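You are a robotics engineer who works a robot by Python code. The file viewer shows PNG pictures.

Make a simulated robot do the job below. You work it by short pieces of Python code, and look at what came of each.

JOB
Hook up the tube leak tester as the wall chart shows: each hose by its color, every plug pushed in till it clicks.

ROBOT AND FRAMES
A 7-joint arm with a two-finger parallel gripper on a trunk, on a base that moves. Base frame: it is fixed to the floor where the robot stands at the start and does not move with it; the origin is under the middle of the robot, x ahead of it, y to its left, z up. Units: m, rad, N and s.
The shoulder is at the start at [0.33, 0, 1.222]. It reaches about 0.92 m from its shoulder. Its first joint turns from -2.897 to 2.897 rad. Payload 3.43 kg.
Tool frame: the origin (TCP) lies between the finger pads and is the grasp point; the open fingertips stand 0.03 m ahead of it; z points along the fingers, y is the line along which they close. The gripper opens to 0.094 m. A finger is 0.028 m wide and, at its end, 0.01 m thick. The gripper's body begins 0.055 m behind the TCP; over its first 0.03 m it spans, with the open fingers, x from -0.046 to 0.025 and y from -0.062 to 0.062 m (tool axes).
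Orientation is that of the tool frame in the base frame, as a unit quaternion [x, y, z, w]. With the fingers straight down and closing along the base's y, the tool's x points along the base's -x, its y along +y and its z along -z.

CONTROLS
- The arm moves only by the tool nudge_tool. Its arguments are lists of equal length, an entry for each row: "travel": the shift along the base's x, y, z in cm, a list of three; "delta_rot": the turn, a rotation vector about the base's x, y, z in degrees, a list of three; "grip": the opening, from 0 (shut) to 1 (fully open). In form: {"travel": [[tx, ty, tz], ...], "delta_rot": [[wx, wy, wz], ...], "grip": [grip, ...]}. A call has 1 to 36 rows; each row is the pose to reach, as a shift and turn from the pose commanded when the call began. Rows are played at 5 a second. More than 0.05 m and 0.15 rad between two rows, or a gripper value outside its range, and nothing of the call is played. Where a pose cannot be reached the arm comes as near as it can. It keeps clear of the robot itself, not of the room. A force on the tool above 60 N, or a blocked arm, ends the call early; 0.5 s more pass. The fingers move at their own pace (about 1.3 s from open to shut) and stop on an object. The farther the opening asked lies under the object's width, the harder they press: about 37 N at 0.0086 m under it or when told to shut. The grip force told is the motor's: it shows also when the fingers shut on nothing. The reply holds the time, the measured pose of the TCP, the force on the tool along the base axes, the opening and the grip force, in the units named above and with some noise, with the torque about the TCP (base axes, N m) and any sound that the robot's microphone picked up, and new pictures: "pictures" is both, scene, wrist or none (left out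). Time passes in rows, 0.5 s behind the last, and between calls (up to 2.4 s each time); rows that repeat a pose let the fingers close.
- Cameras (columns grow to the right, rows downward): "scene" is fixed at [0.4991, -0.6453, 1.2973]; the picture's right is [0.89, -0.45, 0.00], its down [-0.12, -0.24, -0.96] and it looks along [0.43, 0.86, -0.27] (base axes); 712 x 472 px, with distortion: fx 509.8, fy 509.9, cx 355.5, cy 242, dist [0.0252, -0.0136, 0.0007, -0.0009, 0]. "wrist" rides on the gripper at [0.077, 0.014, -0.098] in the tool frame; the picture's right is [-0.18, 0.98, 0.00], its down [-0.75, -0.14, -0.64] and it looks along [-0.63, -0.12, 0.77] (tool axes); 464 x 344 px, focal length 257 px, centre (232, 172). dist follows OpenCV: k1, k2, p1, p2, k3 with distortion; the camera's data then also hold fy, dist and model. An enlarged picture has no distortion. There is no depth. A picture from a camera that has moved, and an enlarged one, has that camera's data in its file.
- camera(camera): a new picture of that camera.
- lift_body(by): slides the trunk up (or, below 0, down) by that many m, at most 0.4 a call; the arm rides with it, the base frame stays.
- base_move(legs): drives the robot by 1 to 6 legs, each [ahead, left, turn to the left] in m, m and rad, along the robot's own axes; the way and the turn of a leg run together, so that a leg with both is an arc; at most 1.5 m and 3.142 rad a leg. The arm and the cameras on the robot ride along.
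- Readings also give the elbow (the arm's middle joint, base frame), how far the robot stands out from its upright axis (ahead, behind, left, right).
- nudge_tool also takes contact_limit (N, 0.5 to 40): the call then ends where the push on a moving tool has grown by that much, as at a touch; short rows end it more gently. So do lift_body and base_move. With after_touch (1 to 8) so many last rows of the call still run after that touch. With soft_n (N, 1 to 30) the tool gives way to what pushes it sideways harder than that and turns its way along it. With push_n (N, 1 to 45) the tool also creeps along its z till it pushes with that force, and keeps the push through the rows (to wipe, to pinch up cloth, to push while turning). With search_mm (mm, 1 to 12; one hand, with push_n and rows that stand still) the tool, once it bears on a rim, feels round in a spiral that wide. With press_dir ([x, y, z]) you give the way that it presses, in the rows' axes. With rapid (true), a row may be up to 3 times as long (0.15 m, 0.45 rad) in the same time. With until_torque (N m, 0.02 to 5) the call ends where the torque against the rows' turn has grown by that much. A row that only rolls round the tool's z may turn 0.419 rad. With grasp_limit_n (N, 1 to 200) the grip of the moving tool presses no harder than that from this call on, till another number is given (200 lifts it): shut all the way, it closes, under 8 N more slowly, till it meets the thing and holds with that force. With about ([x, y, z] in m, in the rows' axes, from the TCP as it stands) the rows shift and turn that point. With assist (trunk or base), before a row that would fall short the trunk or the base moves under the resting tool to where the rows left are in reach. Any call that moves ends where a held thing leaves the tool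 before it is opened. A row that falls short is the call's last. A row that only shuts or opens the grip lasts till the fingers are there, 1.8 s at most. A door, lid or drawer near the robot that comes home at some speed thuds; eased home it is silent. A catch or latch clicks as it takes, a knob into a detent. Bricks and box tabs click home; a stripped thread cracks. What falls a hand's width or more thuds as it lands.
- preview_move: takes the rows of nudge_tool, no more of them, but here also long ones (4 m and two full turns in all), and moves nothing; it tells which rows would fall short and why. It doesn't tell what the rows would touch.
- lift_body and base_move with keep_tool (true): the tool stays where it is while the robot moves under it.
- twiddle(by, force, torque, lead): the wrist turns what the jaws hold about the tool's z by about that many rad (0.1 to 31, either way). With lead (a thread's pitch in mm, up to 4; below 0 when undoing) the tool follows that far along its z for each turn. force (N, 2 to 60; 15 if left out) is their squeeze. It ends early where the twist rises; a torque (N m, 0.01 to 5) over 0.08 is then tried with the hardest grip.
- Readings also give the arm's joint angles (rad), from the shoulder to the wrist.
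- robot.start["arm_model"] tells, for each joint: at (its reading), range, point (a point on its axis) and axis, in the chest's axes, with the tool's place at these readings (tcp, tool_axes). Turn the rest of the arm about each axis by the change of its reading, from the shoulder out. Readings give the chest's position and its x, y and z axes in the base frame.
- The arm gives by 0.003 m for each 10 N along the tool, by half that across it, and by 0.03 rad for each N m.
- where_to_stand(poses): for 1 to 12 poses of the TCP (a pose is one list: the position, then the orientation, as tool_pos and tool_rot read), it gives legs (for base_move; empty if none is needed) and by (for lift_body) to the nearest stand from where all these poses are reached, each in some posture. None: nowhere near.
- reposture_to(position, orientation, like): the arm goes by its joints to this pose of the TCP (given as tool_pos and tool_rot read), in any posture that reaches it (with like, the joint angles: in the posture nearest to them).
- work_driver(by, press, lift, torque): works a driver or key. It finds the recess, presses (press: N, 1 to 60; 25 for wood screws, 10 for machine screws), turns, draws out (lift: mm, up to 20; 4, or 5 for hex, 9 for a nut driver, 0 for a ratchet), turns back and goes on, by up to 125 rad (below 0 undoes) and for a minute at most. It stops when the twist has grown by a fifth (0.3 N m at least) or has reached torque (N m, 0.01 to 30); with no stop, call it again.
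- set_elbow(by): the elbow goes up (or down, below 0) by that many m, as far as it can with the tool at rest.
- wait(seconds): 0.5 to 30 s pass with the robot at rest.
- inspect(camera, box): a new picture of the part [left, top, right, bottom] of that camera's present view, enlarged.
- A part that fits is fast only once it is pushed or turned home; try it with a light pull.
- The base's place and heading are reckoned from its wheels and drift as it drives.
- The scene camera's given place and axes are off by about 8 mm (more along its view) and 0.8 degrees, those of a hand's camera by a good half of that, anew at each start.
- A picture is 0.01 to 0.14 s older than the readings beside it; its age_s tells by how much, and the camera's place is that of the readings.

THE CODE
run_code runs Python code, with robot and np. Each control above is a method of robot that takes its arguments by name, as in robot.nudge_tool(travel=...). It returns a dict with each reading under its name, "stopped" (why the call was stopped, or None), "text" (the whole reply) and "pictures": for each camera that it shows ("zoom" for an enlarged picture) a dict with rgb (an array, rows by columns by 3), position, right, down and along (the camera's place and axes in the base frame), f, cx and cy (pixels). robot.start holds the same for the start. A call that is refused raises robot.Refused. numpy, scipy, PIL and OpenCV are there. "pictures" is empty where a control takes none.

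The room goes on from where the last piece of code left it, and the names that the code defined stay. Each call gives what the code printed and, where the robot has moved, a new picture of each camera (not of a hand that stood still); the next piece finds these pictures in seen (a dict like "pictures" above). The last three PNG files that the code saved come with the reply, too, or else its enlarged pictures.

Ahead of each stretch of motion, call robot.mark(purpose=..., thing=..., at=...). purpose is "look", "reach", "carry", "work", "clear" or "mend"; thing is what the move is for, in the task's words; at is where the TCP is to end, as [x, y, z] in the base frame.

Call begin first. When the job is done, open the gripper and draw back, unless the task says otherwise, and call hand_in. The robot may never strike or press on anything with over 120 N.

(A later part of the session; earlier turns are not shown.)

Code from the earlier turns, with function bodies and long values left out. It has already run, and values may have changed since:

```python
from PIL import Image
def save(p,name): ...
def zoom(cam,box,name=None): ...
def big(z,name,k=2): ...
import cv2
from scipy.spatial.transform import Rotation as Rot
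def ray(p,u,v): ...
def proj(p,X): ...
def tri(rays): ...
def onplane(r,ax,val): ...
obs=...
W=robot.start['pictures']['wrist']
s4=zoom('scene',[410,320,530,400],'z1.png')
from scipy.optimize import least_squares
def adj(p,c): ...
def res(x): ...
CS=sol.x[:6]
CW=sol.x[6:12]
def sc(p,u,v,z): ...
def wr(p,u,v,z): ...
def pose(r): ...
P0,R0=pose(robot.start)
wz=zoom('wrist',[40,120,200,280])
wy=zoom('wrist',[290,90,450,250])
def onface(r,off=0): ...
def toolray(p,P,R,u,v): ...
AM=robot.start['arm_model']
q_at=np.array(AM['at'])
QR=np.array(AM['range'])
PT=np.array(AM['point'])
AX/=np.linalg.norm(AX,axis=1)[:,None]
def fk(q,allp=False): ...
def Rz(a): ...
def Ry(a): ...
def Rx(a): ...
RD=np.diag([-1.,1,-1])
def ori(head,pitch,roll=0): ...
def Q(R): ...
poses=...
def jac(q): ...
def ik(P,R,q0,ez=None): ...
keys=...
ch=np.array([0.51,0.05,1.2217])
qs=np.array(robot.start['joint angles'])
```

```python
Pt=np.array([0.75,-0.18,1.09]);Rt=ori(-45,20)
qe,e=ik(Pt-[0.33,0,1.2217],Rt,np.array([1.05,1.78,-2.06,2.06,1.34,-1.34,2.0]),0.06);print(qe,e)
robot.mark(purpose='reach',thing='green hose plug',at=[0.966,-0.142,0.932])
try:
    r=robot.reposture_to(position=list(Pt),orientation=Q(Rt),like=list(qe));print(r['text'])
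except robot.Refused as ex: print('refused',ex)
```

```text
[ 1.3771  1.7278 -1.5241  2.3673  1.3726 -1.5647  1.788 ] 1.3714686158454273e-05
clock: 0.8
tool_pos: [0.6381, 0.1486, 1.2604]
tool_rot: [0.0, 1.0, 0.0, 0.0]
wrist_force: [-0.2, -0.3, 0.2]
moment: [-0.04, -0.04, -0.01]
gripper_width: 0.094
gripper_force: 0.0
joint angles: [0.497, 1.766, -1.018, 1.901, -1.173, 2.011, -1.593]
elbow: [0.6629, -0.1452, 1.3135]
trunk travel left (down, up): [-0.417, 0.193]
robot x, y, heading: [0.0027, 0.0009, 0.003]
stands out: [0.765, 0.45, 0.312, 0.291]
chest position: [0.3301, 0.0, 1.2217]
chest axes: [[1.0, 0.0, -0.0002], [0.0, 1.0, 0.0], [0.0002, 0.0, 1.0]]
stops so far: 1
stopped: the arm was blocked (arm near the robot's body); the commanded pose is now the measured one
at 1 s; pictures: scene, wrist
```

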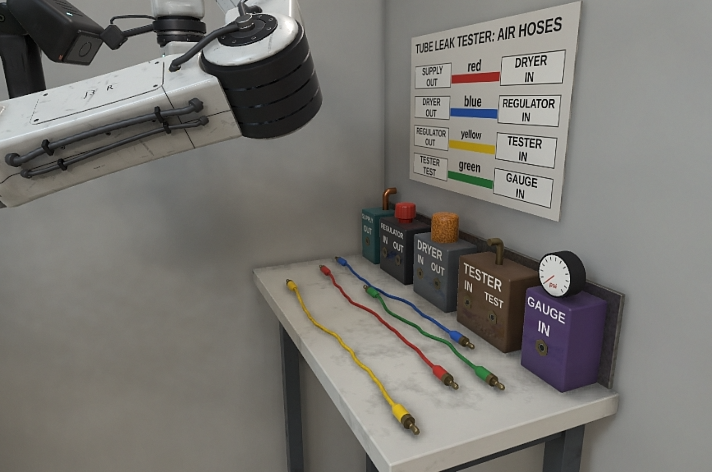

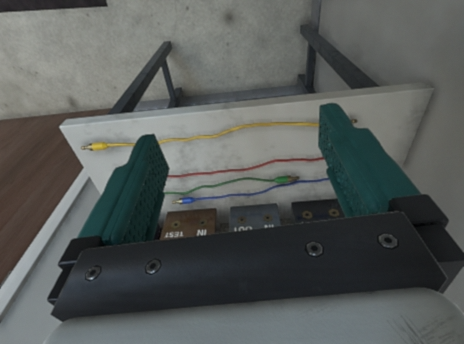

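```python
ST={'r':r}
ST['P'],ST['R']=pose(r)
from scipy.spatial.transform import Slerp
from scipy.interpolate import PchipInterpolator
def rows_from(poses,grips):
    return dict(travel=[list((p-ST['P'])*100) for p,R in poses],delta_rot=[list(Rot.from_matrix(R@ST['R'].T).as_rotvec(degrees=True)) for p,R in poses],grip=[float(g) for g in grips])
def path(wps,step=0.03,astep=0.12,ease=True):
    Ps=[ST['P']]+[np.array(w[0],float) for w in wps];Rs=[ST['R']]+[w[1] for w in wps]
    s=[0]
    for i in range(1,len(Ps)):
        s.append(s[-1]+max(np.linalg.norm(Ps[i]-Ps[i-1])/step,Rot.from_matrix(Rs[i]@Rs[i-1].T).magnitude()/astep,1e-3))
    n=max(1,int(np.ceil(s[-1])))
    w=np.ones(n)
    if ease and n>=3: w=np.r_[0.5,np.ones(n-1),0.5]
    t=np.minimum(np.cumsum(w)/w.sum()*s[-1],s[-1])
    pp=PchipInterpolator(s,np.array(Ps))(t);rr=Slerp(s,Rot.from_matrix(Rs))(t).as_matrix()
    return list(zip(pp,rr))
def brief(r):
    print({k:r.get(k) for k in('clock','tool_pos','wrist_force','moment','gripper_width','gripper_force','joint angles','elbow','stopped')})
    for l in r['text'].split('\n'):
        if l.split(':')[0] not in('clock','tool_pos','tool_rot','wrist_force','moment','gripper_width','gripper_force','joint angles','elbow','trunk travel left (down, up)','robot x, y, heading','stands out','chest position','chest axes','stops so far','stopped'):print('  >',l)
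def play(poses,grip,**kw):
    g=[grip]*len(poses) if np.isscalar(grip) else grip
    r=robot.nudge_tool(**rows_from(poses,g),**kw);ST['r']=r
    if r['stopped'] or 'push_n' in kw or 'soft_n' in kw: ST['P'],ST['R']=pose(r)
    else: ST['P'],ST['R']=poses[-1]
    brief(r);return r
def prev(poses):
    r=robot.preview_move(**rows_from(poses,[1]*len(poses)));print(len(poses),r['text'])
Pm=np.array([0.78,0.04,1.17]);Rm=ori(-10,10)
ps=path([(Pm,Rm)]);prev(ps)
ch=np.array([0.33,0,1.2217])
qm,e=ik(Pm-ch,Rm,qs,0.08);print(qm,e)
a=fk(qm)[0];b=fk(qe)[0];u=(b-a)/np.linalg.norm(b-a)
for t in np.linspace(0,1,9):
    p,r_,pts=fk(qm+(qe-qm)*t,True);s=np.clip((p-a)@u,0,np.linalg.norm(b-a));print('  ',(p+ch).round(3),(pts[5]+ch).round(3),round(np.linalg.norm(p-a-s*u),3))
```

```text
8 every row is in reach
[ 0.8284  1.7595 -1.2962  1.799  -1.4835  1.7235 -1.973 ] 1.3400264732802366e-05
   [0.78 0.04 1.17] [0.745 0.046 1.372] 0.0
   [0.742 0.118 1.196] [0.73  0.026 1.378] 0.091
   [0.726 0.17  1.265] [0.721 0.003 1.383] 0.17
   [0.752 0.177 1.343] [ 0.717 -0.02   1.385] 0.223
   [0.815 0.135 1.386] [ 0.718 -0.045  1.38 ] 0.239
   [0.881 0.057 1.364] [ 0.72  -0.07   1.367] 0.219
   [ 0.905 -0.035  1.281] [ 0.719 -0.093  1.346] 0.182
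   [ 0.859 -0.119  1.173] [ 0.714 -0.114  1.317] 0.113
   [ 0.75 -0.18  1.09] [ 0.7   -0.13   1.283] 0.0
at 1 s; pictures: scene, wrist
```

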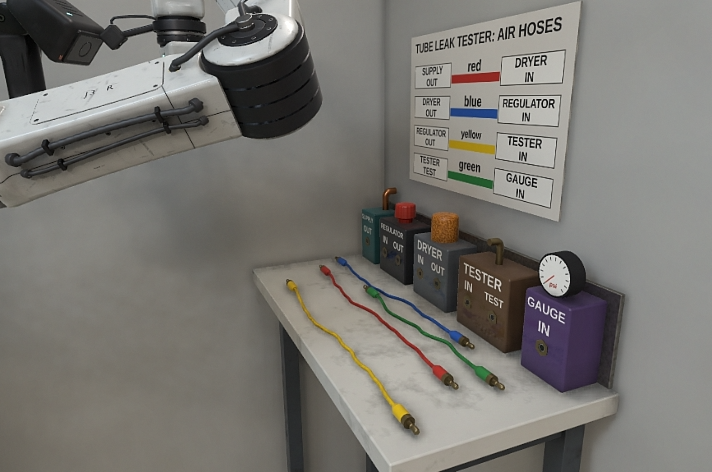

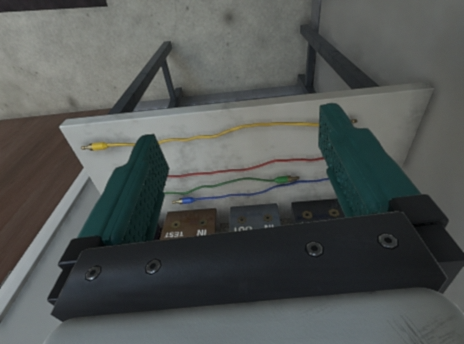

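```python
robot.mark(purpose='reach',thing='green hose plug',at=[0.966,-0.142,0.932])
Pm=np.array([0.81,0.08,1.16]);Rm=ori(0,20)
ps=path([(Pm,Rm)])
r=play(ps,list(np.linspace(1,0.42,len(ps))))
```

```text
{'clock': 3.1, 'tool_pos': [0.8104, 0.0788, 1.1618], 'wrist_force': [0.0, -1.1, 0.0], 'moment': [-0.02, 0.01, 0.0], 'gripper_width': 0.0398, 'gripper_force': 0.0, 'joint angles': [0.763, 1.766, -1.323, 1.824, -1.627, 1.593, -2.066], 'elbow': [0.6168, -0.226, 1.3045], 'stopped': None}
  > joints allow a turn about the tool's z of: [5.061, -0.873]
at 3 s; pictures: scene, wrist
```

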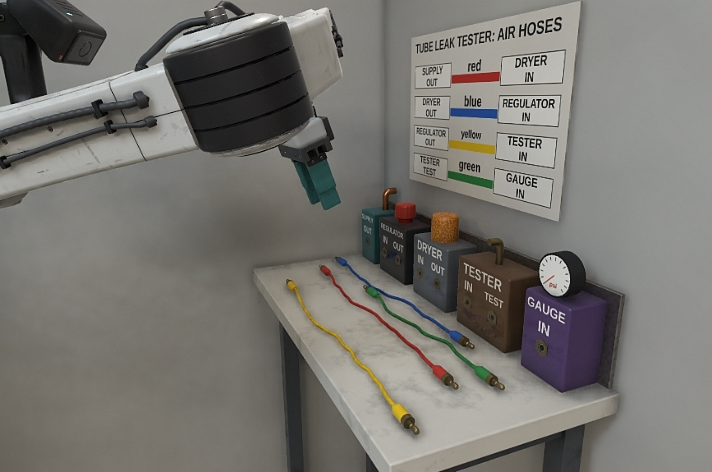

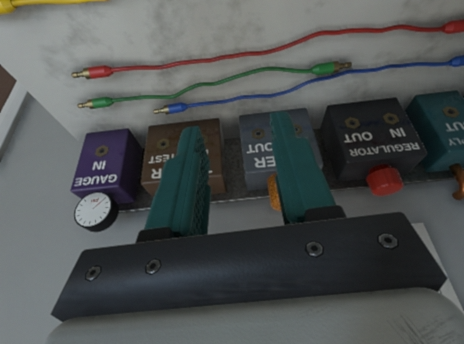

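```python
from scipy import ndimage as ndi
def zat(cam,u,v,w=None):
    Wd,H=(464,344) if cam=='wrist' else (712,472)
    w=w or Wd/6;h=w*H/Wd
    l=min(max(u-w/2,0),Wd-w);t=min(max(v-h/2,0),H-h)
    return zoom(cam,[int(l),int(t),int(l+w),int(t+h)])
def ring(z,u,v,rad):
    im=z['rgb'].astype(float);g=ndi.gaussian_filter(im[...,2],0.8)
    ridge=g-ndi.gaussian_filter(g,max(2.5,rad/5))
    # coarse: dark blob inside brass
    brass=ndi.gaussian_filter(((im[...,0]>im[...,2]*1.35)&(im[...,1]>im[...,0]*0.78)&(im[...,1]<im[...,0]*1.0)).astype(float),rad*1.6)
    dark=ndi.gaussian_filter(im[...,0],rad*0.5)
    yy,xx=np.mgrid[:g.shape[0],:g.shape[1]]
    score=(ndi.gaussian_filter(im[...,0],rad*1.6)-dark)*(brass+.05)*(np.hypot(xx-u,yy-v)<rad*2.5)
    v,u=np.unravel_index(score.argmax(),g.shape)
    for it in range(3):
        a=np.linspace(0,2*np.pi,72,endpoint=False);rr=np.linspace(rad*0.35,rad*1.45,120)
        X=u+np.outer(np.cos(a),rr);Y=v+np.outer(np.sin(a),rr)
        val=ndi.map_coordinates(ridge,[Y,X],order=1);k=val.argmax(1)
        pts=np.c_[X[range(72),k],Y[range(72),k]].astype(np.float32);keep=np.ones(72,bool)
        for j in range(5):
            el=cv2.fitEllipse(pts[keep]);c=np.array(el[0]);t=np.radians(el[2])
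            d=(pts-c)@np.array([[np.cos(t),-np.sin(t)],[np.sin(t),np.cos(t)]]);e=np.abs(np.hypot(d[:,0]/el[1][0]*2,d[:,1]/el[1][1]*2)-1)
            keep=e<max(0.04,np.percentile(e,75))
        u,v=c
    return u,v,el,float(np.median(e))
PORT={'SUP':[1.0805,0.4151,.95],'REG_IN':[1.0728,0.3166,.95],'REG_OUT':[1.0685,0.2532,.95],'DRY_IN':[1.0614,0.1579,.95],'DRY_OUT':[1.0566,0.094,.95],'TES_IN':[1.0489,-0.0051,.95],'TES_TEST':[1.044,-0.0728,.95],'GAU':[1.0344,-0.1843,.95]}
PORT={k:np.array(v) for k,v in PORT.items()}
def tile(z,el,label,half=60):
    im=np.clip(z['rgb']*1.8,0,255).astype(np.uint8);u,v=el[0];k=240/(2*half)
    M=np.array([[k,0,120-k*u],[0,k,120-k*v]]);t=cv2.warpAffine(im,M,(240,240),flags=cv2.INTER_CUBIC)
    cv2.ellipse(t,((120,120),(el[1][0]*k,el[1][1]*k),el[2]),(255,0,0),1);cv2.putText(t,label,(3,15),0,0.5,(255,255,0));return t
def sheet(ts,name):
    while len(ts)%4:ts.append(np.zeros_like(ts[0]))
    Image.fromarray(np.vstack([np.hstack(ts[i:i+4]) for i in range(0,len(ts),4)])).save(name)
OBS=[]
def getports(cam,px,tag):
    full=robot.camera(camera=cam)['pictures'][cam];ts=[];out=[]
    for k,(u,v) in px.items():
        z=zat(cam,u,v);o,d=ray(full,u,v);uu,vv=proj(z,o+d)
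        rad=0.0052*z['f']/((PORT[k]-z['position'])@z['along'])
        a,b,el,e=ring(z,uu,vv,rad);ts.append(tile(z,el,k,rad*3));print(k,round(a,1),round(b,1),np.round(el[1],1),round(rad,1),round(e,3))
        out.append(dict(cam=cam,name=k,p={a_:b_ for a_,b_ in z.items() if a_!='rgb'},uv=(a,b),tag=tag))
    sheet(ts,f'ports_{cam}.png');return out
o1=getports('wrist',{'GAU':(103,149),'TES_TEST':(161,144),'DRY_OUT':(258,134),'DRY_IN':(296,130),'REG_OUT':(352,123),'REG_IN':(391,119),'SUP':(450,112)},'v1')
o2=getports('scene',{'GAU':(541,348),'TES_TEST':(492,317),'TES_IN':(467,302),'DRY_OUT':(437,283),'DRY_IN':(420,273),'REG_OUT':(398,260),'REG_IN':(385,252),'SUP':(367,241)},'s')
f1=zat('scene',320,185);save(f1,'z0.png')
print(r['text'])
for o in o1[:3]:print(o['p'])
P1,R1=pose(r);print(R1.T@(o1[0]['p']['position']-P1),[R1.T@o1[0]['p'][k] for k in('right','down','along')])
c=robot.camera(camera='wrist');print(c['text'],c.keys())
```

```text
GAU 228.9 187.5 [24.  34.8] 17.8 0.012
TES_TEST 248.8 176.2 [25.3 33.7] 17.9 0.014
DRY_OUT 236.0 172.5 [26.8 34.1] 18.3 0.011
DRY_IN 237.8 171.1 [20.2 25.2] 18.4 0.053
REG_OUT 235.9 175.3 [25.6 36.5] 18.6 0.012
REG_IN 232.7 173.6 [25.1 38.2] 18.8 0.014
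SUP 387.6 220.0 [34.3 50.1] 18.8 0.303
GAU 363.7 237.4 [26.8 42.8] 22.1 0.009
TES_TEST 360.3 242.6 [21.4 36.6] 19.4 0.012
TES_IN 366.8 240.3 [29.1 38.7] 18.0 0.025
DRY_OUT 365.6 241.0 [30.3 45.9] 16.4 0.039
DRY_IN 365.3 239.5 [26.7 43.3] 15.4 0.046
REG_OUT 338.0 214.4 [35. 36.] 14.3 0.172
REG_IN 380.4 249.6 [30.5 32. ] 13.6 0.203
SUP 343.1 241.8 [30.  31.6] 12.6 0.114
clock: 3.1
tool_pos: [0.8104, 0.0788, 1.1618]
tool_rot: [-0.001, 0.985, -0.001, 0.174]
wrist_force: [0.0, -1.1, 0.0]
moment: [-0.02, 0.01, 0.0]
gripper_width: 0.0398
gripper_force: 0.0
joint angles: [0.763, 1.766, -1.323, 1.824, -1.627, 1.593, -2.066]
elbow: [0.6168, -0.226, 1.3045]
joints allow a turn about the tool's z of: [5.061, -0.873]
trunk travel left (down, up): [-0.417, 0.193]
robot x, y, heading: [0.0027, 0.0009, 0.003]
stands out: [0.849, 0.45, 0.312, 0.293]
chest position: [0.33, 0.0, 1.2217]
chest axes: [[1.0, 0.0, -0.0002], [0.0, 1.0, 0.0], [0.0002, 0.0, 1.0]]
stops so far: 1
{'position': array([0.7046, 0.0921, 1.2264]), 'right': array([0.1699, 0.9834, 0.0626]), 'down': array([ 0.4876, -0.1391,  0.8619]), 'along': array([ 0.8564, -0.116 , -0.5032]), 'f': 1548.7, 'cx': 1012.4, 'cy': 313.6, 'age_s': 0.03}
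{'position': array([0.7046, 0.0921, 1.2264]), 'right': array([0.1699, 0.9834, 0.0626]), 'down': array([ 0.4876, -0.1391,  0.8619]), 'along': array([ 0.8564, -0.116 , -0.5032]), 'f': 1548.7, 'cx': 662.9, 'cy': 343.7, 'age_s': 0.03}
{'position': array([0.7046, 0.0921, 1.2264]), 'right': array([0.1699, 0.9834, 0.0626]), 'down': array([ 0.4876, -0.1391,  0.8619]), 'along': array([ 0.8564, -0.116 , -0.5032]), 'f': 1548.7, 'cx': 78.3, 'cy': 404.0, 'age_s': 0.03}
[ 0.0772  0.0133 -0.097 ] [array([-0.1833,  0.983 , -0.0022]), array([-0.7531, -0.1419, -0.6425]), array([-0.6319, -0.1162,  0.7663])]
taken dict_keys(['stopped', 'text', 'taken', 'pictures'])
at 3 s; pictures: ports_wrist.png, ports_scene.png, z0.png
```

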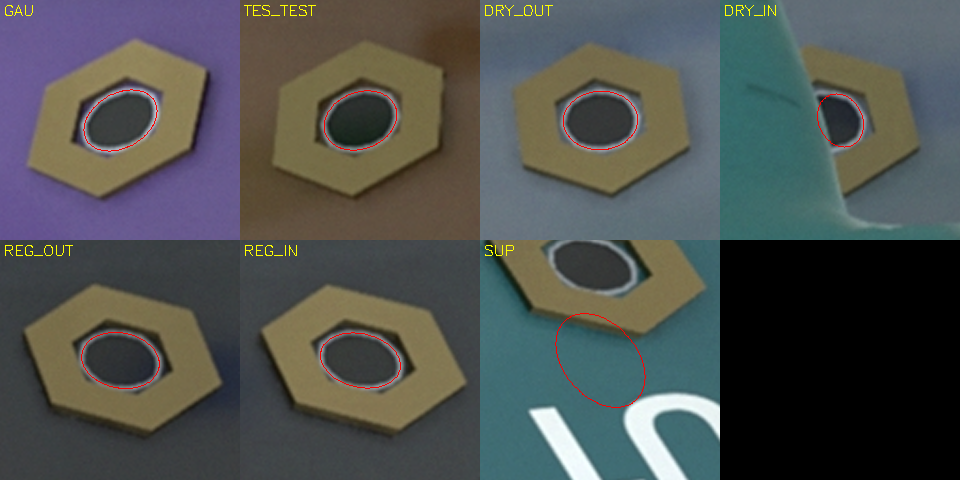

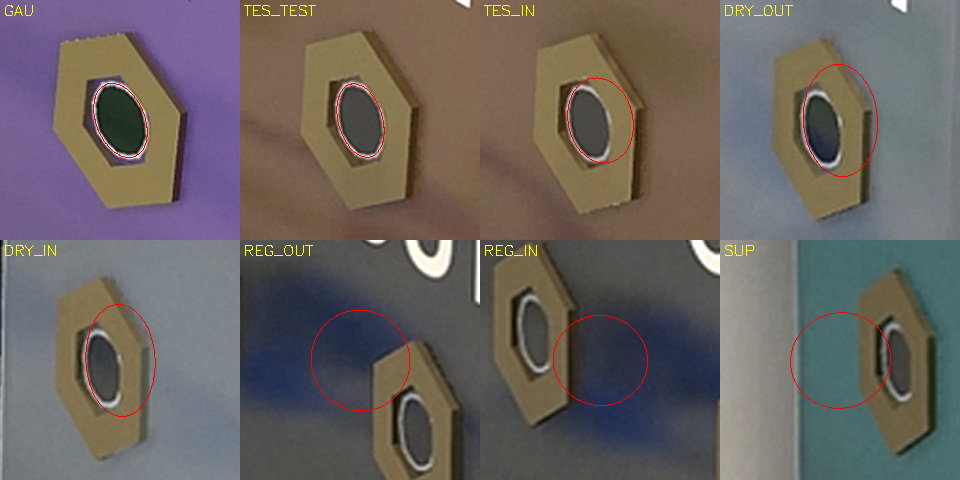

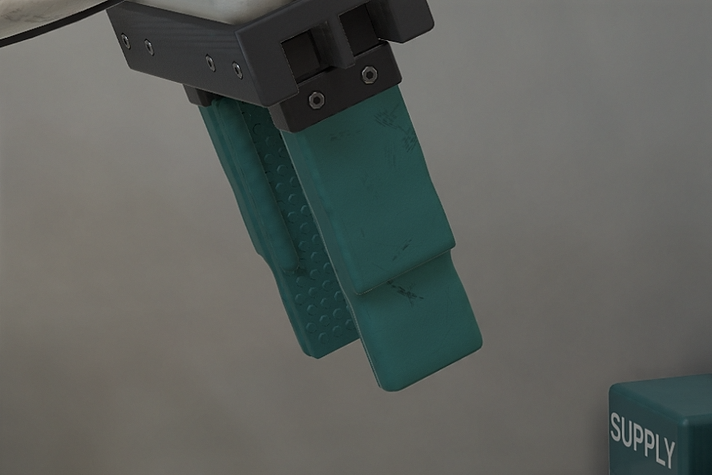

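```python
YAW=-4.4
def hv(h):return np.array([np.cos(np.radians(h)),np.sin(np.radians(h)),0])
def ring2(z,u,v,k,sr=2.0):
    im=z['rgb'].astype(float);o,d=ray(z,u,v);n=hv(YAW);dist=np.linalg.norm(PORT[k]-o);C=o+d*dist
    a=np.linspace(0,2*np.pi,64,endpoint=False);t=hv(YAW+90)
    off=np.array([proj(z,C+0.0047*(np.cos(b)*t+np.sin(b)*np.array([0,0,1]))) for b in a])-[u,v]
    rad=np.abs(off).max();g=np.log(ndi.gaussian_filter(im.min(2),max(0.7,rad/30))+10)
    def score(c,s):
        f=lambda m:ndi.map_coordinates(g,[c[...,1,None]+off[:,1]*s*m,c[...,0,None]+off[:,0]*s*m],order=1)
        m=f(1);return np.clip(np.minimum(m-f(0.78),m-f(1.22)),-0.1,0.8).mean(-1)
    gx=np.arange(-sr*rad,sr*rad,max(0.7,rad/25));G=np.stack(np.meshgrid(u+gx,v+gx),-1).reshape(-1,2)
    sc_=score(G,1);c=G[sc_.argmax()]
    from scipy.optimize import minimize
    s=minimize(lambda x:-score(x[:2],x[2]/20),np.r_[c,20],method='Nelder-Mead',options=dict(initial_simplex=np.r_[c,20]+np.r_[np.zeros((1,3)),np.eye(3)*.7]))
    el=cv2.fitEllipse((s.x[:2]+off*s.x[2]/20).astype(np.float32))
    return s.x[0],s.x[1],el,-s.fun,s.x[2]/20,rad
def meta(z):return {a:b for a,b in z.items() if a!='rgb'}
def getports(cam,px,tag,sr=2.0):
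    full=robot.camera(camera=cam)['pictures'][cam];ts=[];out=[]
    for k,(u,v) in px.items():
        z=zat(cam,u,v);o,d=ray(full,u,v);uu,vv=proj(z,o+d)
        a,b,el,e,s,rad=ring2(z,uu,vv,k,sr);ts.append(tile(z,el,k,rad*3));print(k,round(a,1),round(b,1),'score',round(e,2),'scale',round(s,3))
        out.append(dict(cam=cam,name=k,p=meta(z),uv=(a,b),tag=tag,score=e))
    sheet(ts,f'ports_{cam}.png');return out
o1=getports('wrist',{'GAU':(103,149),'TES_TEST':(161,144),'DRY_OUT':(258,134),'DRY_IN':(296,130),'REG_OUT':(352,123),'REG_IN':(391,119),'SUP':(450,112)},'v1')
o2=getports('scene',{'GAU':(541,348),'TES_TEST':(492,317),'TES_IN':(467,302),'DRY_OUT':(437,283),'DRY_IN':(420,273),'REG_OUT':(398,260),'REG_IN':(385,252),'SUP':(367,241)},'s')
print(o1[0]['p'])
```

```text
GAU 228.8 187.6 score 0.54 scale 1.04
TES_TEST 248.9 176.4 score 0.55 scale 1.02
DRY_OUT 236.2 172.6 score 0.46 scale 1.043
DRY_IN 231.2 171.5 score 0.23 scale 1.055
REG_OUT 236.1 175.4 score 0.49 scale 1.014
REG_IN 232.8 173.6 score 0.47 scale 1.006
SUP 384.1 175.5 score 0.45 scale 1.015
GAU 363.7 237.2 score 0.67 scale 1.031
TES_TEST 360.2 242.3 score 0.54 scale 1.027
TES_IN 361.7 241.6 score 0.43 scale 1.027
DRY_OUT 358.3 244.6 score 0.41 scale 1.053
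DRY_IN 358.9 242.6 score 0.36 scale 1.048
REG_OUT 358.7 239.9 score 0.3 scale 1.024
REG_IN 358.9 240.4 score 0.26 scale 1.03
SUP 361.8 242.2 score 0.24 scale 1.044
{'position': array([0.7046, 0.0921, 1.2264]), 'right': array([0.1699, 0.9834, 0.0626]), 'down': array([ 0.4876, -0.1391,  0.8619]), 'along': array([ 0.8564, -0.116 , -0.5032]), 'f': 1548.7, 'cx': 1012.4, 'cy': 313.6, 'age_s': 0.03}
at 3 s; pictures: ports_wrist.png, ports_scene.png
```

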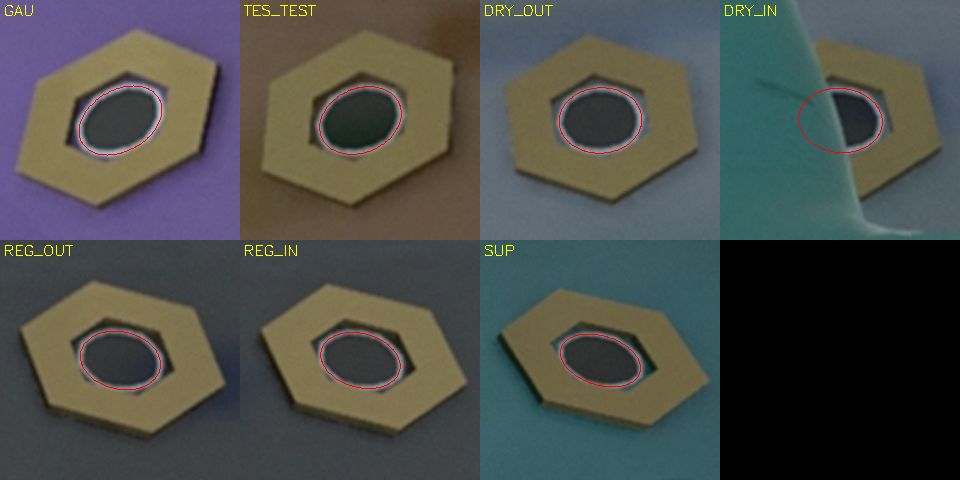

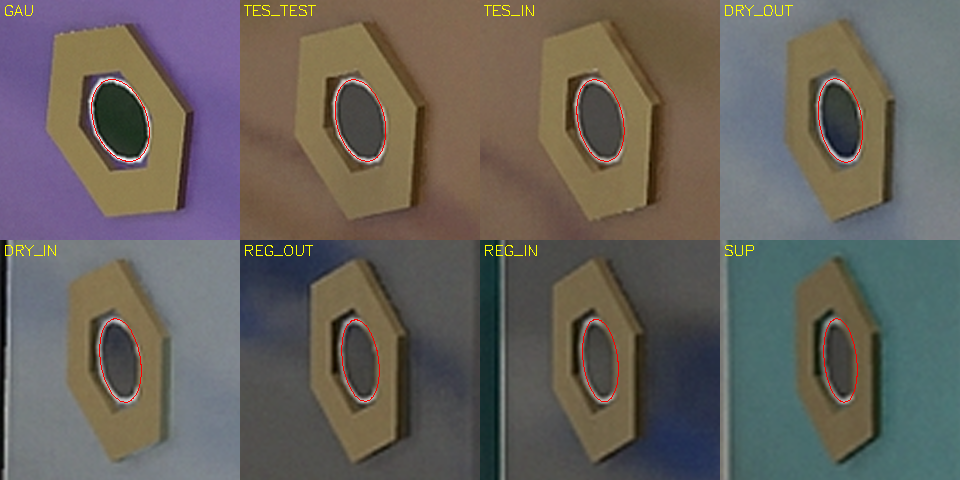

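```python
OBS=o1+o2
for k in('REG_IN','REG_OUT','DRY_IN','DRY_OUT','TES_IN','TES_TEST'):
    z,u,v=obs[k][1];a,b,el,e,s,rad=ring2(z,u,v,k,1);print(k,a-u,b-v,e)
    OBS.append(dict(cam='wrist',name=k,p=meta(z),uv=(a,b),tag='v0',score=e))
V1={'grnR':zat('wrist',95,92),'blueR':zat('wrist',172,108),'grnL':zat('wrist',333,68),'full':seen['wrist'],'r':r}
Pt=np.array([0.77,-0.18,1.09]);Rt=ori(-45,20)
qe,e=ik(Pt-[0.33,0,1.2217],Rt,np.array([1.05,1.78,-2.06,2.06,1.34,-1.34,2.0]),0.07);print(qe,e)
robot.mark(purpose='reach',thing='green hose plug',at=[0.966,-0.142,0.932])
try:
    r=robot.reposture_to(position=list(Pt),orientation=Q(Rt),like=list(qe));print(r['text']);ST['P'],ST['R']=pose(r);ST['r']=r
except robot.Refused as ex: print('refused',ex)
```

```text
REG_IN -0.17263518865479455 0.4654297731740371 0.4009859960939086
REG_OUT -0.2818085325116044 0.39269451081315765 0.46246473828426266
DRY_IN -0.5891821245573965 -0.07403504281859341 0.3933790882638221
DRY_OUT -0.3467376179751227 0.052081898971323426 0.3640013679794223
TES_IN 0.5268509286880771 -0.19326496036251228 0.46379075268675124
TES_TEST -0.2949294064853234 0.1952102703797891 0.4720823867672965
[ 1.3341  1.758  -1.5523  2.304   1.3793 -1.5266  1.7752] 1.264384802785507e-05
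clock: 10.4
tool_pos: [0.7702, -0.1808, 1.0899]
tool_rot: [0.377, 0.91, -0.067, 0.16]
wrist_force: [0.0, -0.7, -0.4]
moment: [0.01, 0.03, -0.01]
gripper_width: 0.0398
gripper_force: 0.1
joint angles: [1.332, 1.714, -1.525, 2.302, 1.365, -1.578, 1.766]
elbow: [0.4531, -0.3495, 1.2788]
trunk travel left (down, up): [-0.417, 0.193]
robot x, y, heading: [0.0027, 0.0009, 0.003]
stands out: [0.808, 0.45, 0.312, 0.422]
chest position: [0.33, -0.0001, 1.2217]
chest axes: [[1.0, 0.0, -0.0002], [0.0, 1.0, 0.0001], [0.0002, -0.0001, 1.0]]
stops so far: 1
at 10 s; pictures: scene, wrist, 064_zoom.png, 065_zoom.png, 066_zoom.png
```

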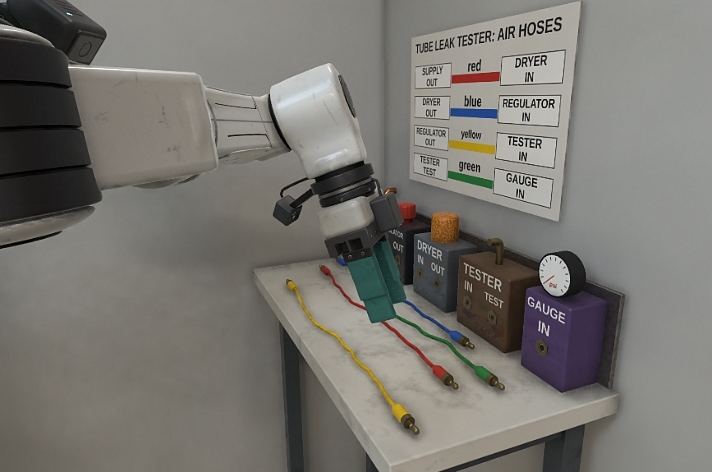

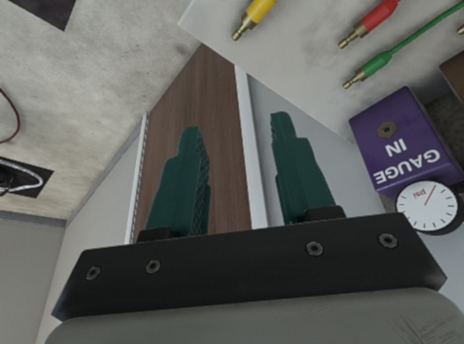

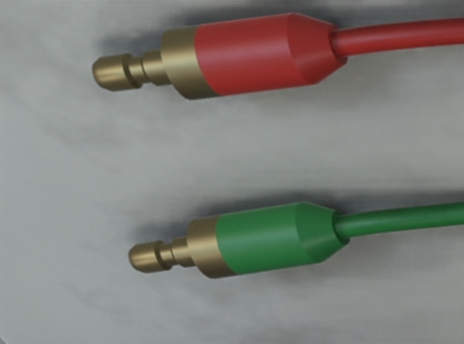

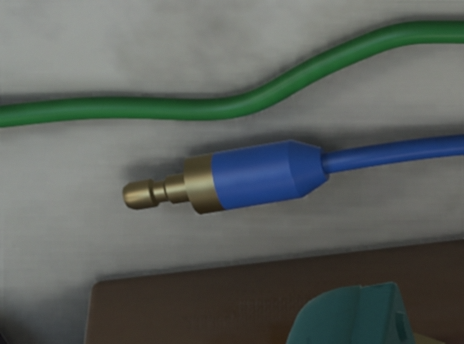

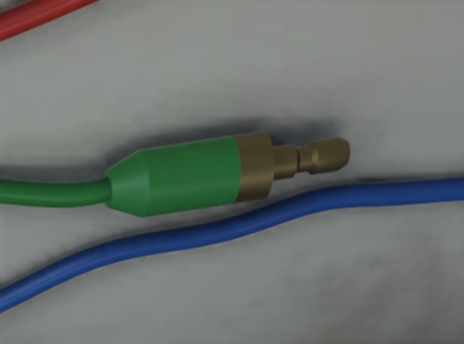

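```python
V2={'grnR':zat('wrist',368,70),'redR':zat('wrist',365,28),'yelR':zat('wrist',252,22),'full':seen['wrist'],'r':r}
OBS+=getports('wrist',{'GAU':(387,130)},'v2')
g0=zoom('scene',[255,150,495,330],'z0.png')
g1=zat('scene',382,290);save(g1,'z1.png')
gw=zoom('wrist',[160,90,320,210]);big(gw,'z2.png')
P2,R2=pose(r);print(R2.T@(gw['position']-P2),[R2.T@gw[k] for k in('right','down','along')])
print(fk(np.array(r['joint angles']))[0]+r['chest position'])
```

```text
GAU 233.6 172.3 score 0.64 scale 1.013
[ 0.0766  0.0149 -0.0975] [array([-0.1836,  0.983 ,  0.0018]), array([-0.7535, -0.1396, -0.6424]), array([-0.6313, -0.1193,  0.7663])]
[ 0.7698 -0.1813  1.0908]
at 10 s; pictures: z0.png, z1.png, z2.png
```

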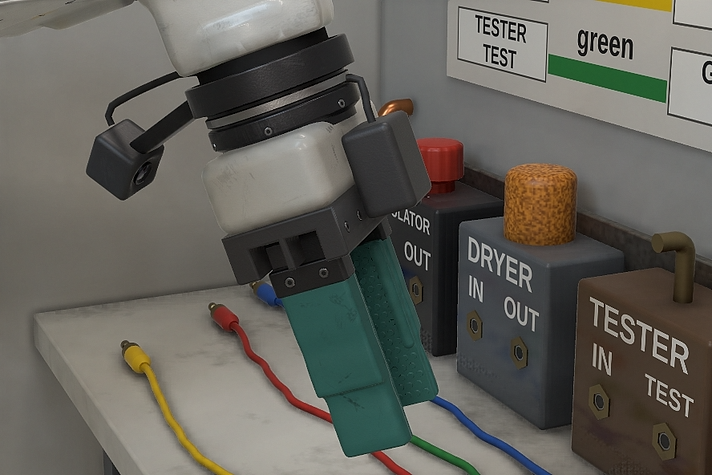

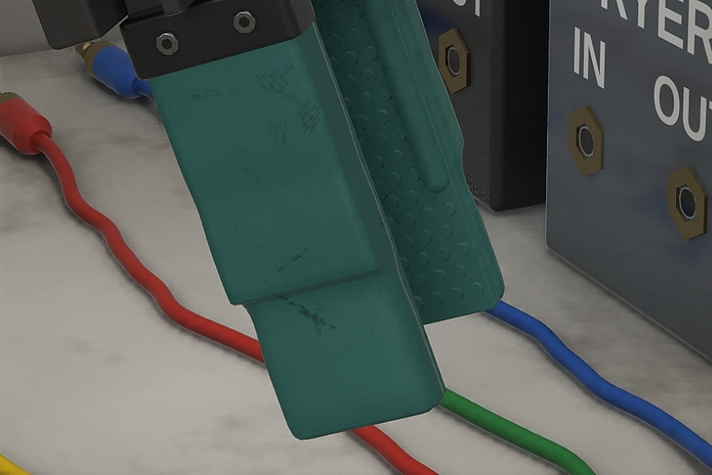

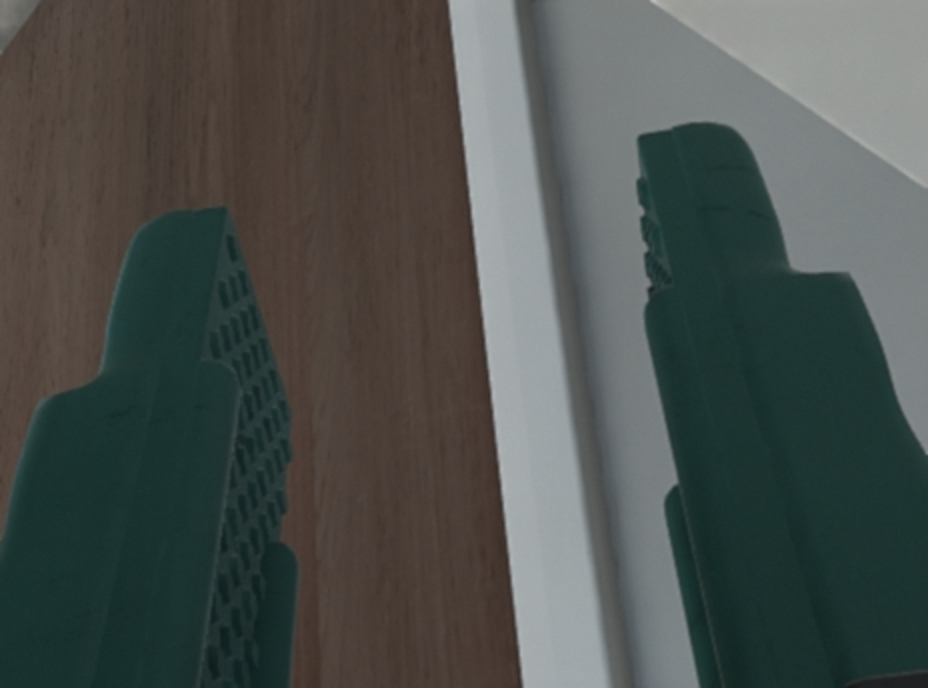

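```python
def adjw(p,c,dv=None):
    A=np.c_[p['right'],p['down'],p['along']];q=dict(p)
    B=A@Rot.from_rotvec(c[3:]).as_matrix();pos=p['position']+A@c[:3]
    if dv is not None: B=Rot.from_rotvec(dv[3:]).as_matrix()@B;pos=pos+dv[:3]
    q['position']=pos;q['right'],q['down'],q['along']=B.T;return q
CT=np.array([0.0766,0.0141,-0.098]);AT=np.array([[-0.1834,0.983,0],[-0.7538,-0.1406,-0.642],[-0.6311,-0.1178,0.7667]]).T
AT=Rot.from_matrix(AT).as_matrix()
def toolpose(p):
    R=np.c_[p['right'],p['down'],p['along']]@AT.T;return p['position']-R@CT,R
def intool(p):
    q=dict(p);q['position']=CT;q['right'],q['down'],q['along']=AT.T;return q
for p,rr in((W,robot.start),(V1['full'],V1['r']),(V2['full'],V2['r'])):
    a,b=toolpose(p);c,d=pose(rr);print((a-c)*1000,Rot.from_matrix(b@d.T).as_rotvec()*1000,(fk(np.array(rr['joint angles']))[0]+rr['chest position']-c)*1000)
hw=0.013
FW=[(wz,(305,30),[hw,-.047,.0295]),(wz,(338.5,105),[-hw,-.047,.0295]),(wy,(154,33.5),[hw,.047,.0295]),(wy,(151,120),[-hw,.047,.0295]),
(gw,(114,103.5),[hw,-.0199,.0295]),(gw,(145.5,206),[-hw,-.0199,.0295]),(gw,(319,68.5),[hw,.0199,.0295])]
FS=[(f1,(436,370),V1['full'],'v1',[0,-.028,.03]),(f1,(316,359),V1['full'],'v1',[hw,.0199,.03]),(g1,(367,426),V2['full'],'v2',[0,-.028,.03]),(g1,(499,307),V2['full'],'v2',[-.014,.0199,.03])]
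PN=list(PORT)
def BA(verbose=True):
    global CS,CW,YAW,DB
    tags=sorted({o['tag'] for o in OBS if o['cam']=='wrist'}|{f[3] for f in FS})
    def unpack(x):
        cs,cw,db=x[:6],x[6:12],x[12:15];yaw,x0,z0=x[15:18];ys=x[18:26];dv=dict(zip(tags,x[28:].reshape(-1,6)))
        P={k:np.array([x0-np.tan(yaw)*y,y,z0]) for k,y in zip(PN,ys)};return cs,cw,db,P,dv
    def old(X,db): return Rz(np.degrees(db[2]))@X+[db[0],db[1],0]
    def f(x,show=False):
        cs,cw,db,P,dv=unpack(x);fo=np.array([x[26],0,x[27]])
        r=[cs[:3]/0.008,cs[3:]/0.012,cw[:3]/0.004,cw[3:]/0.006,db/[.005,.005,.005],x[26:28]/0.0007]
        for v in dv.values():r+=[v[:3]/0.0005,v[3:]/0.001]
        for o in OBS:
            X=P[o['name']]
            if o['tag'] in('v0','v1','v2'):X=old(X,db)
            c=adj(o['p'],cs) if o['cam']=='scene' else adjw(o['p'],cw,dv[o['tag']])
            e=(proj(c,X)-o['uv']);r.append(e/(0.5 if o['score']>.3 else 1.0))
            if show and np.abs(e).max()>1.2:print(o['tag'],o['name'],e)
        for z,uv,X in FW:
            e=proj(adjw(intool(z),cw),X+fo)-uv;r.append(e/z['f']*0.14/0.0007)
            if show>1:print('fw',e/z['f']*140)
        for z,uv,p,t,X in FS:
            a,b=toolpose(p);Xw=a+dv[t][:3]+b@(X+fo)
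            if t in('v0','v1','v2'):Xw=old(Xw,-db)
            e=proj(adj(z,cs),Xw)-uv;r.append(e/3)
            if show>1:print('fs',e)
        return np.concatenate(r)
    x0=np.r_[np.zeros(15),np.radians(YAW),1.049,.95,[PORT[k][1] for k in PN],0,0,np.zeros(6*len(tags))]
    s=least_squares(f,x0,x_scale=0.001);CS,CW,DB,P,dv=unpack(s.x);PORT.update(P);YAW=np.degrees(s.x[15])
    sd=np.sqrt(np.diag(np.linalg.inv(s.jac.T@s.jac)))
    f(s.x,2 if verbose else 1);print('cost',s.cost,'CS',CS,'CW',CW,'sd',sd[6:12],'DB',DB,'yaw',YAW,'fo',s.x[26:28],'sd line',sd[15:18])
    if verbose:
        for k in PN:print(k,PORT[k])
    for t in tags[-3:]:print(t,dv[t]*1000)
    return dv
dv=BA()
for u,v in((84,250),(404,212)):
    print([onplane(ray(adjw(intool(W),CW),u,v),2,z) for z in(-.055,-.05,-.045)])
```

```text
[ 0.8613 -0.4805  1.6932] [-0.8079  1.4723  0.0468] [ 0.032  -0.3488  0.4583]
[-0.1557 -0.5833 -1.1135] [ 1.911  -1.0244  0.7347] [-1.2257 -0.1569 -0.7732]
[ 0.5885  0.3307 -0.3623] [-1.3244  0.9496 -0.8037] [-0.3755 -0.4644  0.8824]
fw [ 0.413  -0.0045]
fw [ 0.0996 -0.5213]
fw [-0.5027  0.1969]
fw [-0.4152 -0.3512]
fw [0.4102 0.1088]
fw [ 0.3024 -0.114 ]
fw [-0.7208  0.3084]
fs [-1.286  -0.0444]
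fs [ 1.8386 -0.0148]
fs [ 0.9397 -2.186 ]
fs [-2.679  1.054]
cost 10.549942045970749 CS [ 0.0021  0.0004  0.0007 -0.005   0.0197 -0.0099] CW [-0.0037 -0.0026 -0.0055  0.0005  0.0031  0.0042] sd [0.0005 0.0008 0.0009 0.003  0.002  0.0018] DB [ 0.0008  0.0001 -0.0011] yaw -4.366983493461666 fo [-0.0001 -0.0003] sd line [0.0049 0.0048 0.0014]
SUP [1.0763 0.4149 0.9491]
REG_IN [1.0688 0.3174 0.9491]
REG_OUT [1.064  0.2537 0.9491]
DRY_IN [1.0567 0.158  0.9491]
DRY_OUT [1.0518 0.0943 0.9491]
TES_IN [ 1.0442 -0.0045  0.9491]
TES_TEST [ 1.0391 -0.0724  0.9491]
GAU [ 1.0306 -0.1832  0.9491]
v0 [ 0.4195 -0.0083 -0.0393  0.3908 -0.647  -0.3179]
v1 [-0.6984  0.0159  0.1088 -0.5027  0.6006 -0.0178]
v2 [ 0.2707 -0.0091 -0.0724  0.1321 -0.212   0.3055]
[array([ 0.023, -0.046, -0.055]), array([ 0.0164, -0.0523, -0.05  ]), array([ 0.0099, -0.0586, -0.045 ])]
[array([ 0.0228,  0.0472, -0.055 ]), array([ 0.0162,  0.0511, -0.05  ]), array([ 0.0097,  0.055 , -0.045 ])]
at 10 s; pictures: none, as the robot has not moved
```

```python
robot.mark(purpose='reach',thing='green hose plug',at=[0.962,-0.142,0.932])
r=robot.base_move(legs=[[0.18,0.05,0.0]]);print(r['text']);ST['P'],ST['R']=pose(r);ST['r']=r
```

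```text
clock: 12.6
tool_pos: [0.9484, -0.1309, 1.0896]
tool_rot: [0.376, 0.91, -0.068, 0.159]
wrist_force: [0.1, -0.7, 0.2]
moment: [0.0, -0.01, 0.01]
gripper_width: 0.0398
gripper_force: 0.0
joint angles: [1.33, 1.714, -1.527, 2.302, 1.365, -1.578, 1.765]
elbow: [0.63, -0.2977, 1.2758]
trunk travel left (down, up): [-0.417, 0.193]
robot x, y, heading: [0.1804, 0.0496, 0.001]
stands out: [0.808, 0.45, 0.342, 0.422]
chest position: [0.5072, 0.0485, 1.2206]
chest axes: [[1.0, -0.0004, -0.0002], [0.0004, 1.0, 0.0], [0.0002, 0.0, 1.0]]
stops so far: 1
at 13 s; pictures: scene, wrist
```

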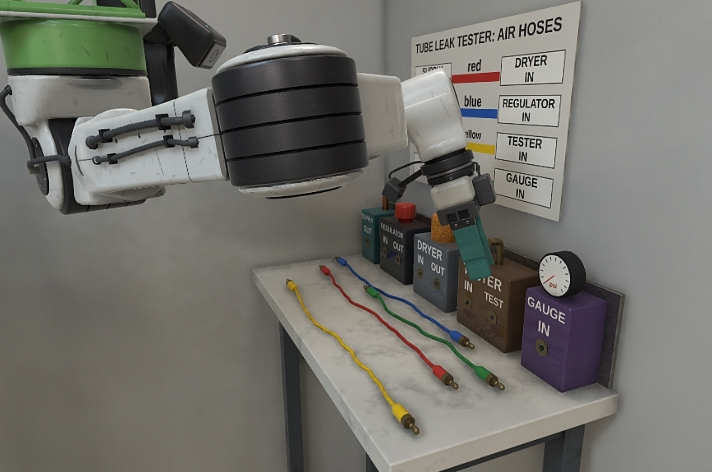

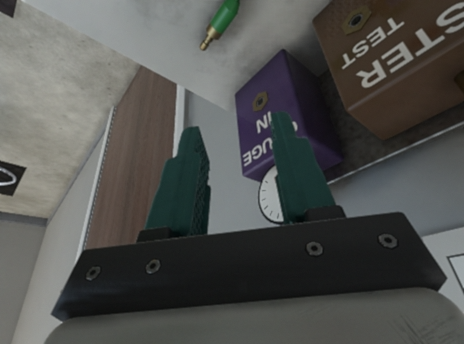

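```python
V3={'grnR':zat('wrist',218,28),'full':seen['wrist'],'r':r}
OBS+=getports('wrist',{'GAU':(261,101),'TES_TEST':(357,19)},'v3')
g3=zat('scene',478,260);save(g3,'z0.png')
im=np.vstack([np.hstack([V1['grnR']['rgb'],V2['grnR']['rgb']]),np.hstack([V3['grnR']['rgb'],V2['redR']['rgb']])]);Image.fromarray(im.astype(np.uint8)).save('z1.png')
```

```text
GAU 230.6 179.3 score 0.51 scale 1.0
TES_TEST 229.5 124.3 score 0.68 scale 0.99
at 13 s; pictures: ports_wrist.png, z0.png, z1.png
```

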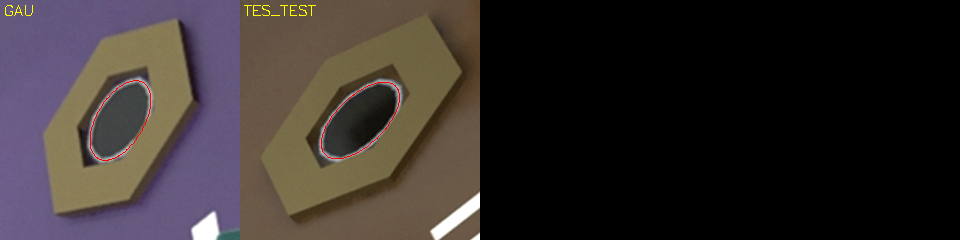

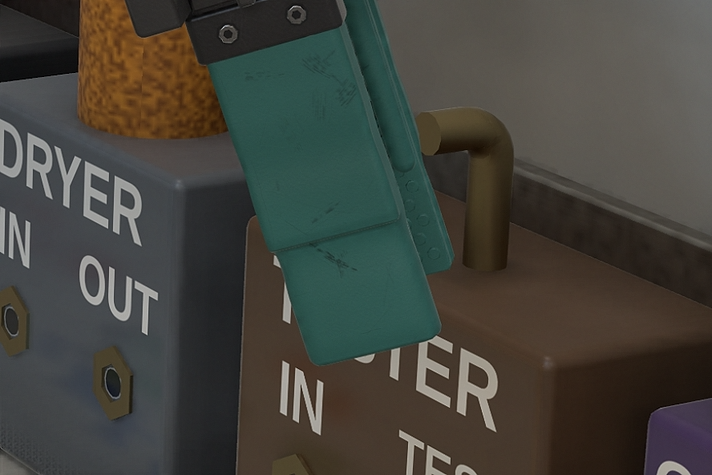

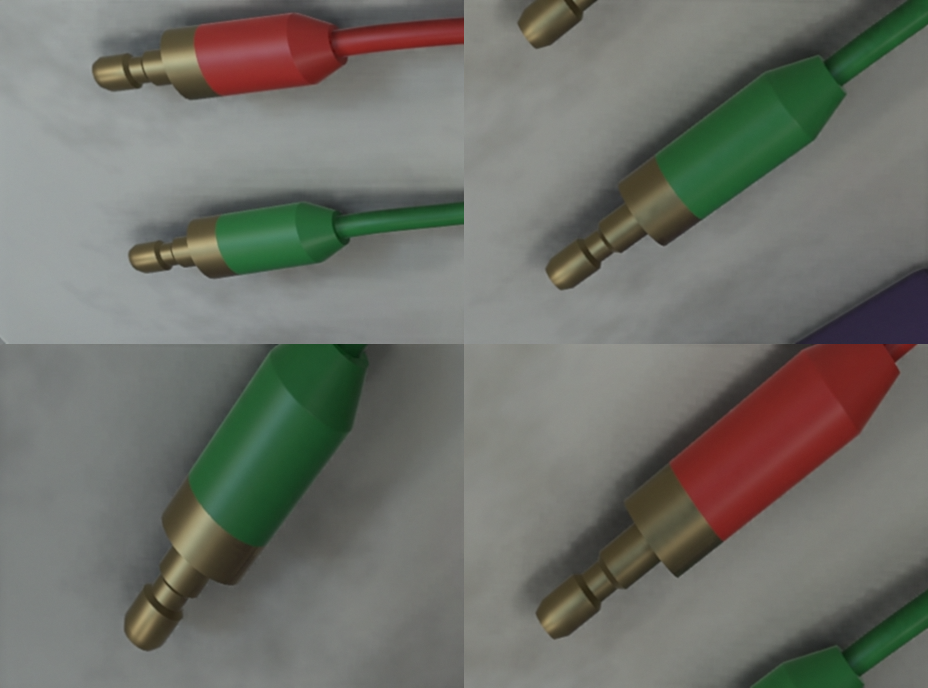

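```python
FS+=[(g3,(376,351),V3['full'],'v3',[0,-.028,.03]),(g3,(456,268),V3['full'],'v3',[-.014,.0199,.03])]
dv=BA()
def wc_(p,tag=None):
    q=adjw(p,CW,dv.get(tag))
    if tag in('v0','v1','v2'):
        R=Rz(np.degrees(DB[2])).T;q['position']=R@(q['position']-[DB[0],DB[1],0])
        for k in('right','down','along'):q[k]=R@q[k]
    return q
def sc_(p):return adj(p,CS)
def projn(p,X):
    d=X-p['position'];w=d@p['along'];return np.c_[p['cx']+p['f']*(d@p['right'])/w,p['cy']+p['f']*(d@p['down'])/w]
SH=np.array([0.020,0.0039,0.008,0.008,0.030,0.038]) # tip, nipple r, body r, collar len, body end, back
def feats(p,C,a,sh):
    L,rn,rb,lc,lb,lk=sh;v=p['position']-C;h=v@a;e1=v-h*a;D=np.linalg.norm(e1);e1/=D;e2=np.cross(a,e1)
    X=[];T=[];K=[]
    def sil(ss,r,k):
        c=r/D
        for sg in(1,-1):
            for s in ss:X.append(C+s*a+r*(c*e1+sg*np.sqrt(1-c*c)*e2));T.append(a);K.append(k)
    def arc(s,r,angs,k):
        for t in np.radians(angs):X.append(C+s*a+r*(np.cos(t)*e1+np.sin(t)*e2));T.append(-np.sin(t)*e1+np.cos(t)*e2);K.append(k)
    sil(np.linspace(L-.0075,L-.0035,5),rn,'n');sil(np.linspace(-lc+.001,-.001,5),rb,'c');sil(np.linspace(-lb+.002,-lc-.001,10),rb,'b')
    arc(-lc,rb,np.linspace(-70,70,13),'r');arc(0,rb,np.linspace(-75,75,13),'f');arc(-lb,rb,np.linspace(-70,70,7),'e')
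    arc(L,.0025,np.linspace(-50,50,5)+(180 if h>L else 0),'t')
    return np.array(X),np.array(T),np.array(K)
def dirv(h,e):return np.array([np.cos(h)*np.cos(e),np.sin(h)*np.cos(e),np.sin(e)])
def fitplug(views,C,a,prior=None,shape=False,name='fit.png',rng=(14,9,6,4,3,3),skip=''):
    global SH
    x=np.r_[C,np.arctan2(a[1],a[0]),np.arcsin(a[2]),SH];S0=SH.copy()
    ims=[np.stack([ndi.gaussian_filter(np.log(v['rgb'][...,i].astype(float)+12),0.9) for i in range(3)]) for v in views]
    ims=[np.stack([m.mean(0),(m[0]-m[2])*1.5,(m[0]-m[1])*1.5]) for m in ims]
    for R_ in rng:
        M=[]
        for vi,(v,im) in enumerate(zip(views,ims)):
            X,T,K=feats(v,x[:3],dirv(*x[3:5]),x[5:]);u=projn(v,X);t=projn(v,X+T*1e-4)-u;t/=np.linalg.norm(t,axis=1)[:,None];n=np.c_[-t[:,1],t[:,0]]
            ss=np.arange(-R_,R_+.01,.25);G=u[:,None]+n[:,None]*ss[None,:,None]
            val=np.stack([ndi.map_coordinates(c,[G[...,1],G[...,0]],order=3,mode='nearest') for c in im]);g=np.linalg.norm(np.gradient(val,axis=2),axis=0)*4
            k=(g*np.exp(-(ss/R_)**2*.5)).argmax(1);m=G[range(len(u)),k];w=np.clip(g.max(1)/0.08,0,1)*((u[:,0]>3)&(u[:,1]>3)&(u[:,0]<im.shape[2]-4)&(u[:,1]<im.shape[1]-4))
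            sk=skip if isinstance(skip,str) else skip[vi]
            w=w*np.array([kk not in sk for kk in K]);M.append((m,n,w))
        def f(y):
            r=[]
            for v,(m,n,w) in zip(views,M):
                e=((projn(v,feats(v,y[:3],dirv(*y[3:5]),y[5:])[0])-m)*n).sum(1);c=max(.6,R_/5)
                r.append(w*np.sign(e)*c*np.sqrt(np.log1p((e/c)**2)))
            r.append((y[5:]-S0)/(0.002 if shape else 1e-6))
            if prior:r.append(prior(y))
            return np.concatenate(r)
        s=least_squares(f,x,x_scale=np.r_[[1e-3]*3,.03,.03,[1e-3]*6]);x=s.x
    ts=[]
    for v,(m,n,w) in zip(views,M):
        im=np.clip(v['rgb']*1.5,0,255).astype(np.uint8);k=560/im.shape[1];im=cv2.resize(im,(560,int(im.shape[0]*k)));im=np.pad(im,((0,420-im.shape[0]),(0,0),(0,0)))
        for u,ww in zip(projn(v,feats(v,x[:3],dirv(*x[3:5]),x[5:])[0]),w):
            if ww>0:cv2.circle(im,tuple(int(round(c)) for c in(u+.5)*k-.5),1,(255,0,255),-1)
        ts.append(im)
    if len(ts)%2 and len(ts)>1:ts.append(ts[0]*0)
    Image.fromarray(np.vstack([np.hstack(ts[i:i+2]) for i in range(0,len(ts),2)])).save(name)
    if shape:SH=x[5:].copy();print('shape',SH)
    print('plug',x[:3],'head,elev',np.degrees(x[3:5]),'cost',round(s.cost,1));return x[:3],dirv(*x[3:5])
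vs=[wc_(V1['grnR'],'v1'),wc_(V2['grnR'],'v2'),wc_(V3['grnR'],'v3'),sc_(s4)]
G,e=tri([ray(v,*uv) for v,uv in zip(vs,[(169,253),(133,246),(166,255),(516,376)])]);print(G,e)
a=hv(-92.3);C,a=fitplug(vs,G-a*.009,a,shape=True)
```

```text
fw [0.816  0.0548]
fw [ 0.419  -0.6297]
fw [-0.8202  0.3359]
fw [-0.7087 -0.426 ]
fw [0.6353 0.1866]
fw [ 0.4684 -0.2155]
fw [-0.7991  0.4197]
fs [-0.2447 -0.7265]
fs [ 2.3308 -0.6839]
fs [ 0.7311 -1.5654]
fs [-1.4997  1.9035]
fs [ 0.0154 -1.0511]
fs [-4.5011 -0.2855]
cost 14.748319995162161 CS [ 0.0037  0.002  -0.0028 -0.0034  0.015  -0.012 ] CW [-0.004  -0.0028 -0.0068 -0.0019  0.0042  0.0052] sd [0.0004 0.0008 0.0008 0.0024 0.0019 0.0017] DB [-0.0013  0.0001  0.0023] yaw -4.645776062432419 fo [-0.0001 -0.0002] sd line [0.0026 0.001  0.0011]
SUP [1.0794 0.4114 0.9514]
REG_IN [1.0715 0.3139 0.9514]
REG_OUT [1.0663 0.2502 0.9514]
DRY_IN [1.0585 0.1546 0.9514]
DRY_OUT [1.0533 0.0909 0.9514]
TES_IN [ 1.0453 -0.0076  0.9514]
TES_TEST [ 1.0398 -0.0753  0.9514]
GAU [ 1.0309 -0.1856  0.9514]
v1 [-0.5993 -0.0427  0.292  -0.4635 -0.1637 -0.1451]
v2 [ 0.2704  0.1256  0.2496  0.0718 -0.4325  0.3083]
v3 [-0.0272 -0.0066 -0.373   0.3338  0.5058  0.1787]
[ 0.9595 -0.1785  0.9111] [0.0006208306364611089, 0.0003082095143804162, 0.0011153140069461202, 0.00044268870197157305]
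shape [0.02   0.0038 0.0077 0.008  0.03   0.038 ]
plug [ 0.9611 -0.1692  0.9096] head,elev [-92.3413  -0.1662] cost 21.2
at 13 s; pictures: fit.png
```

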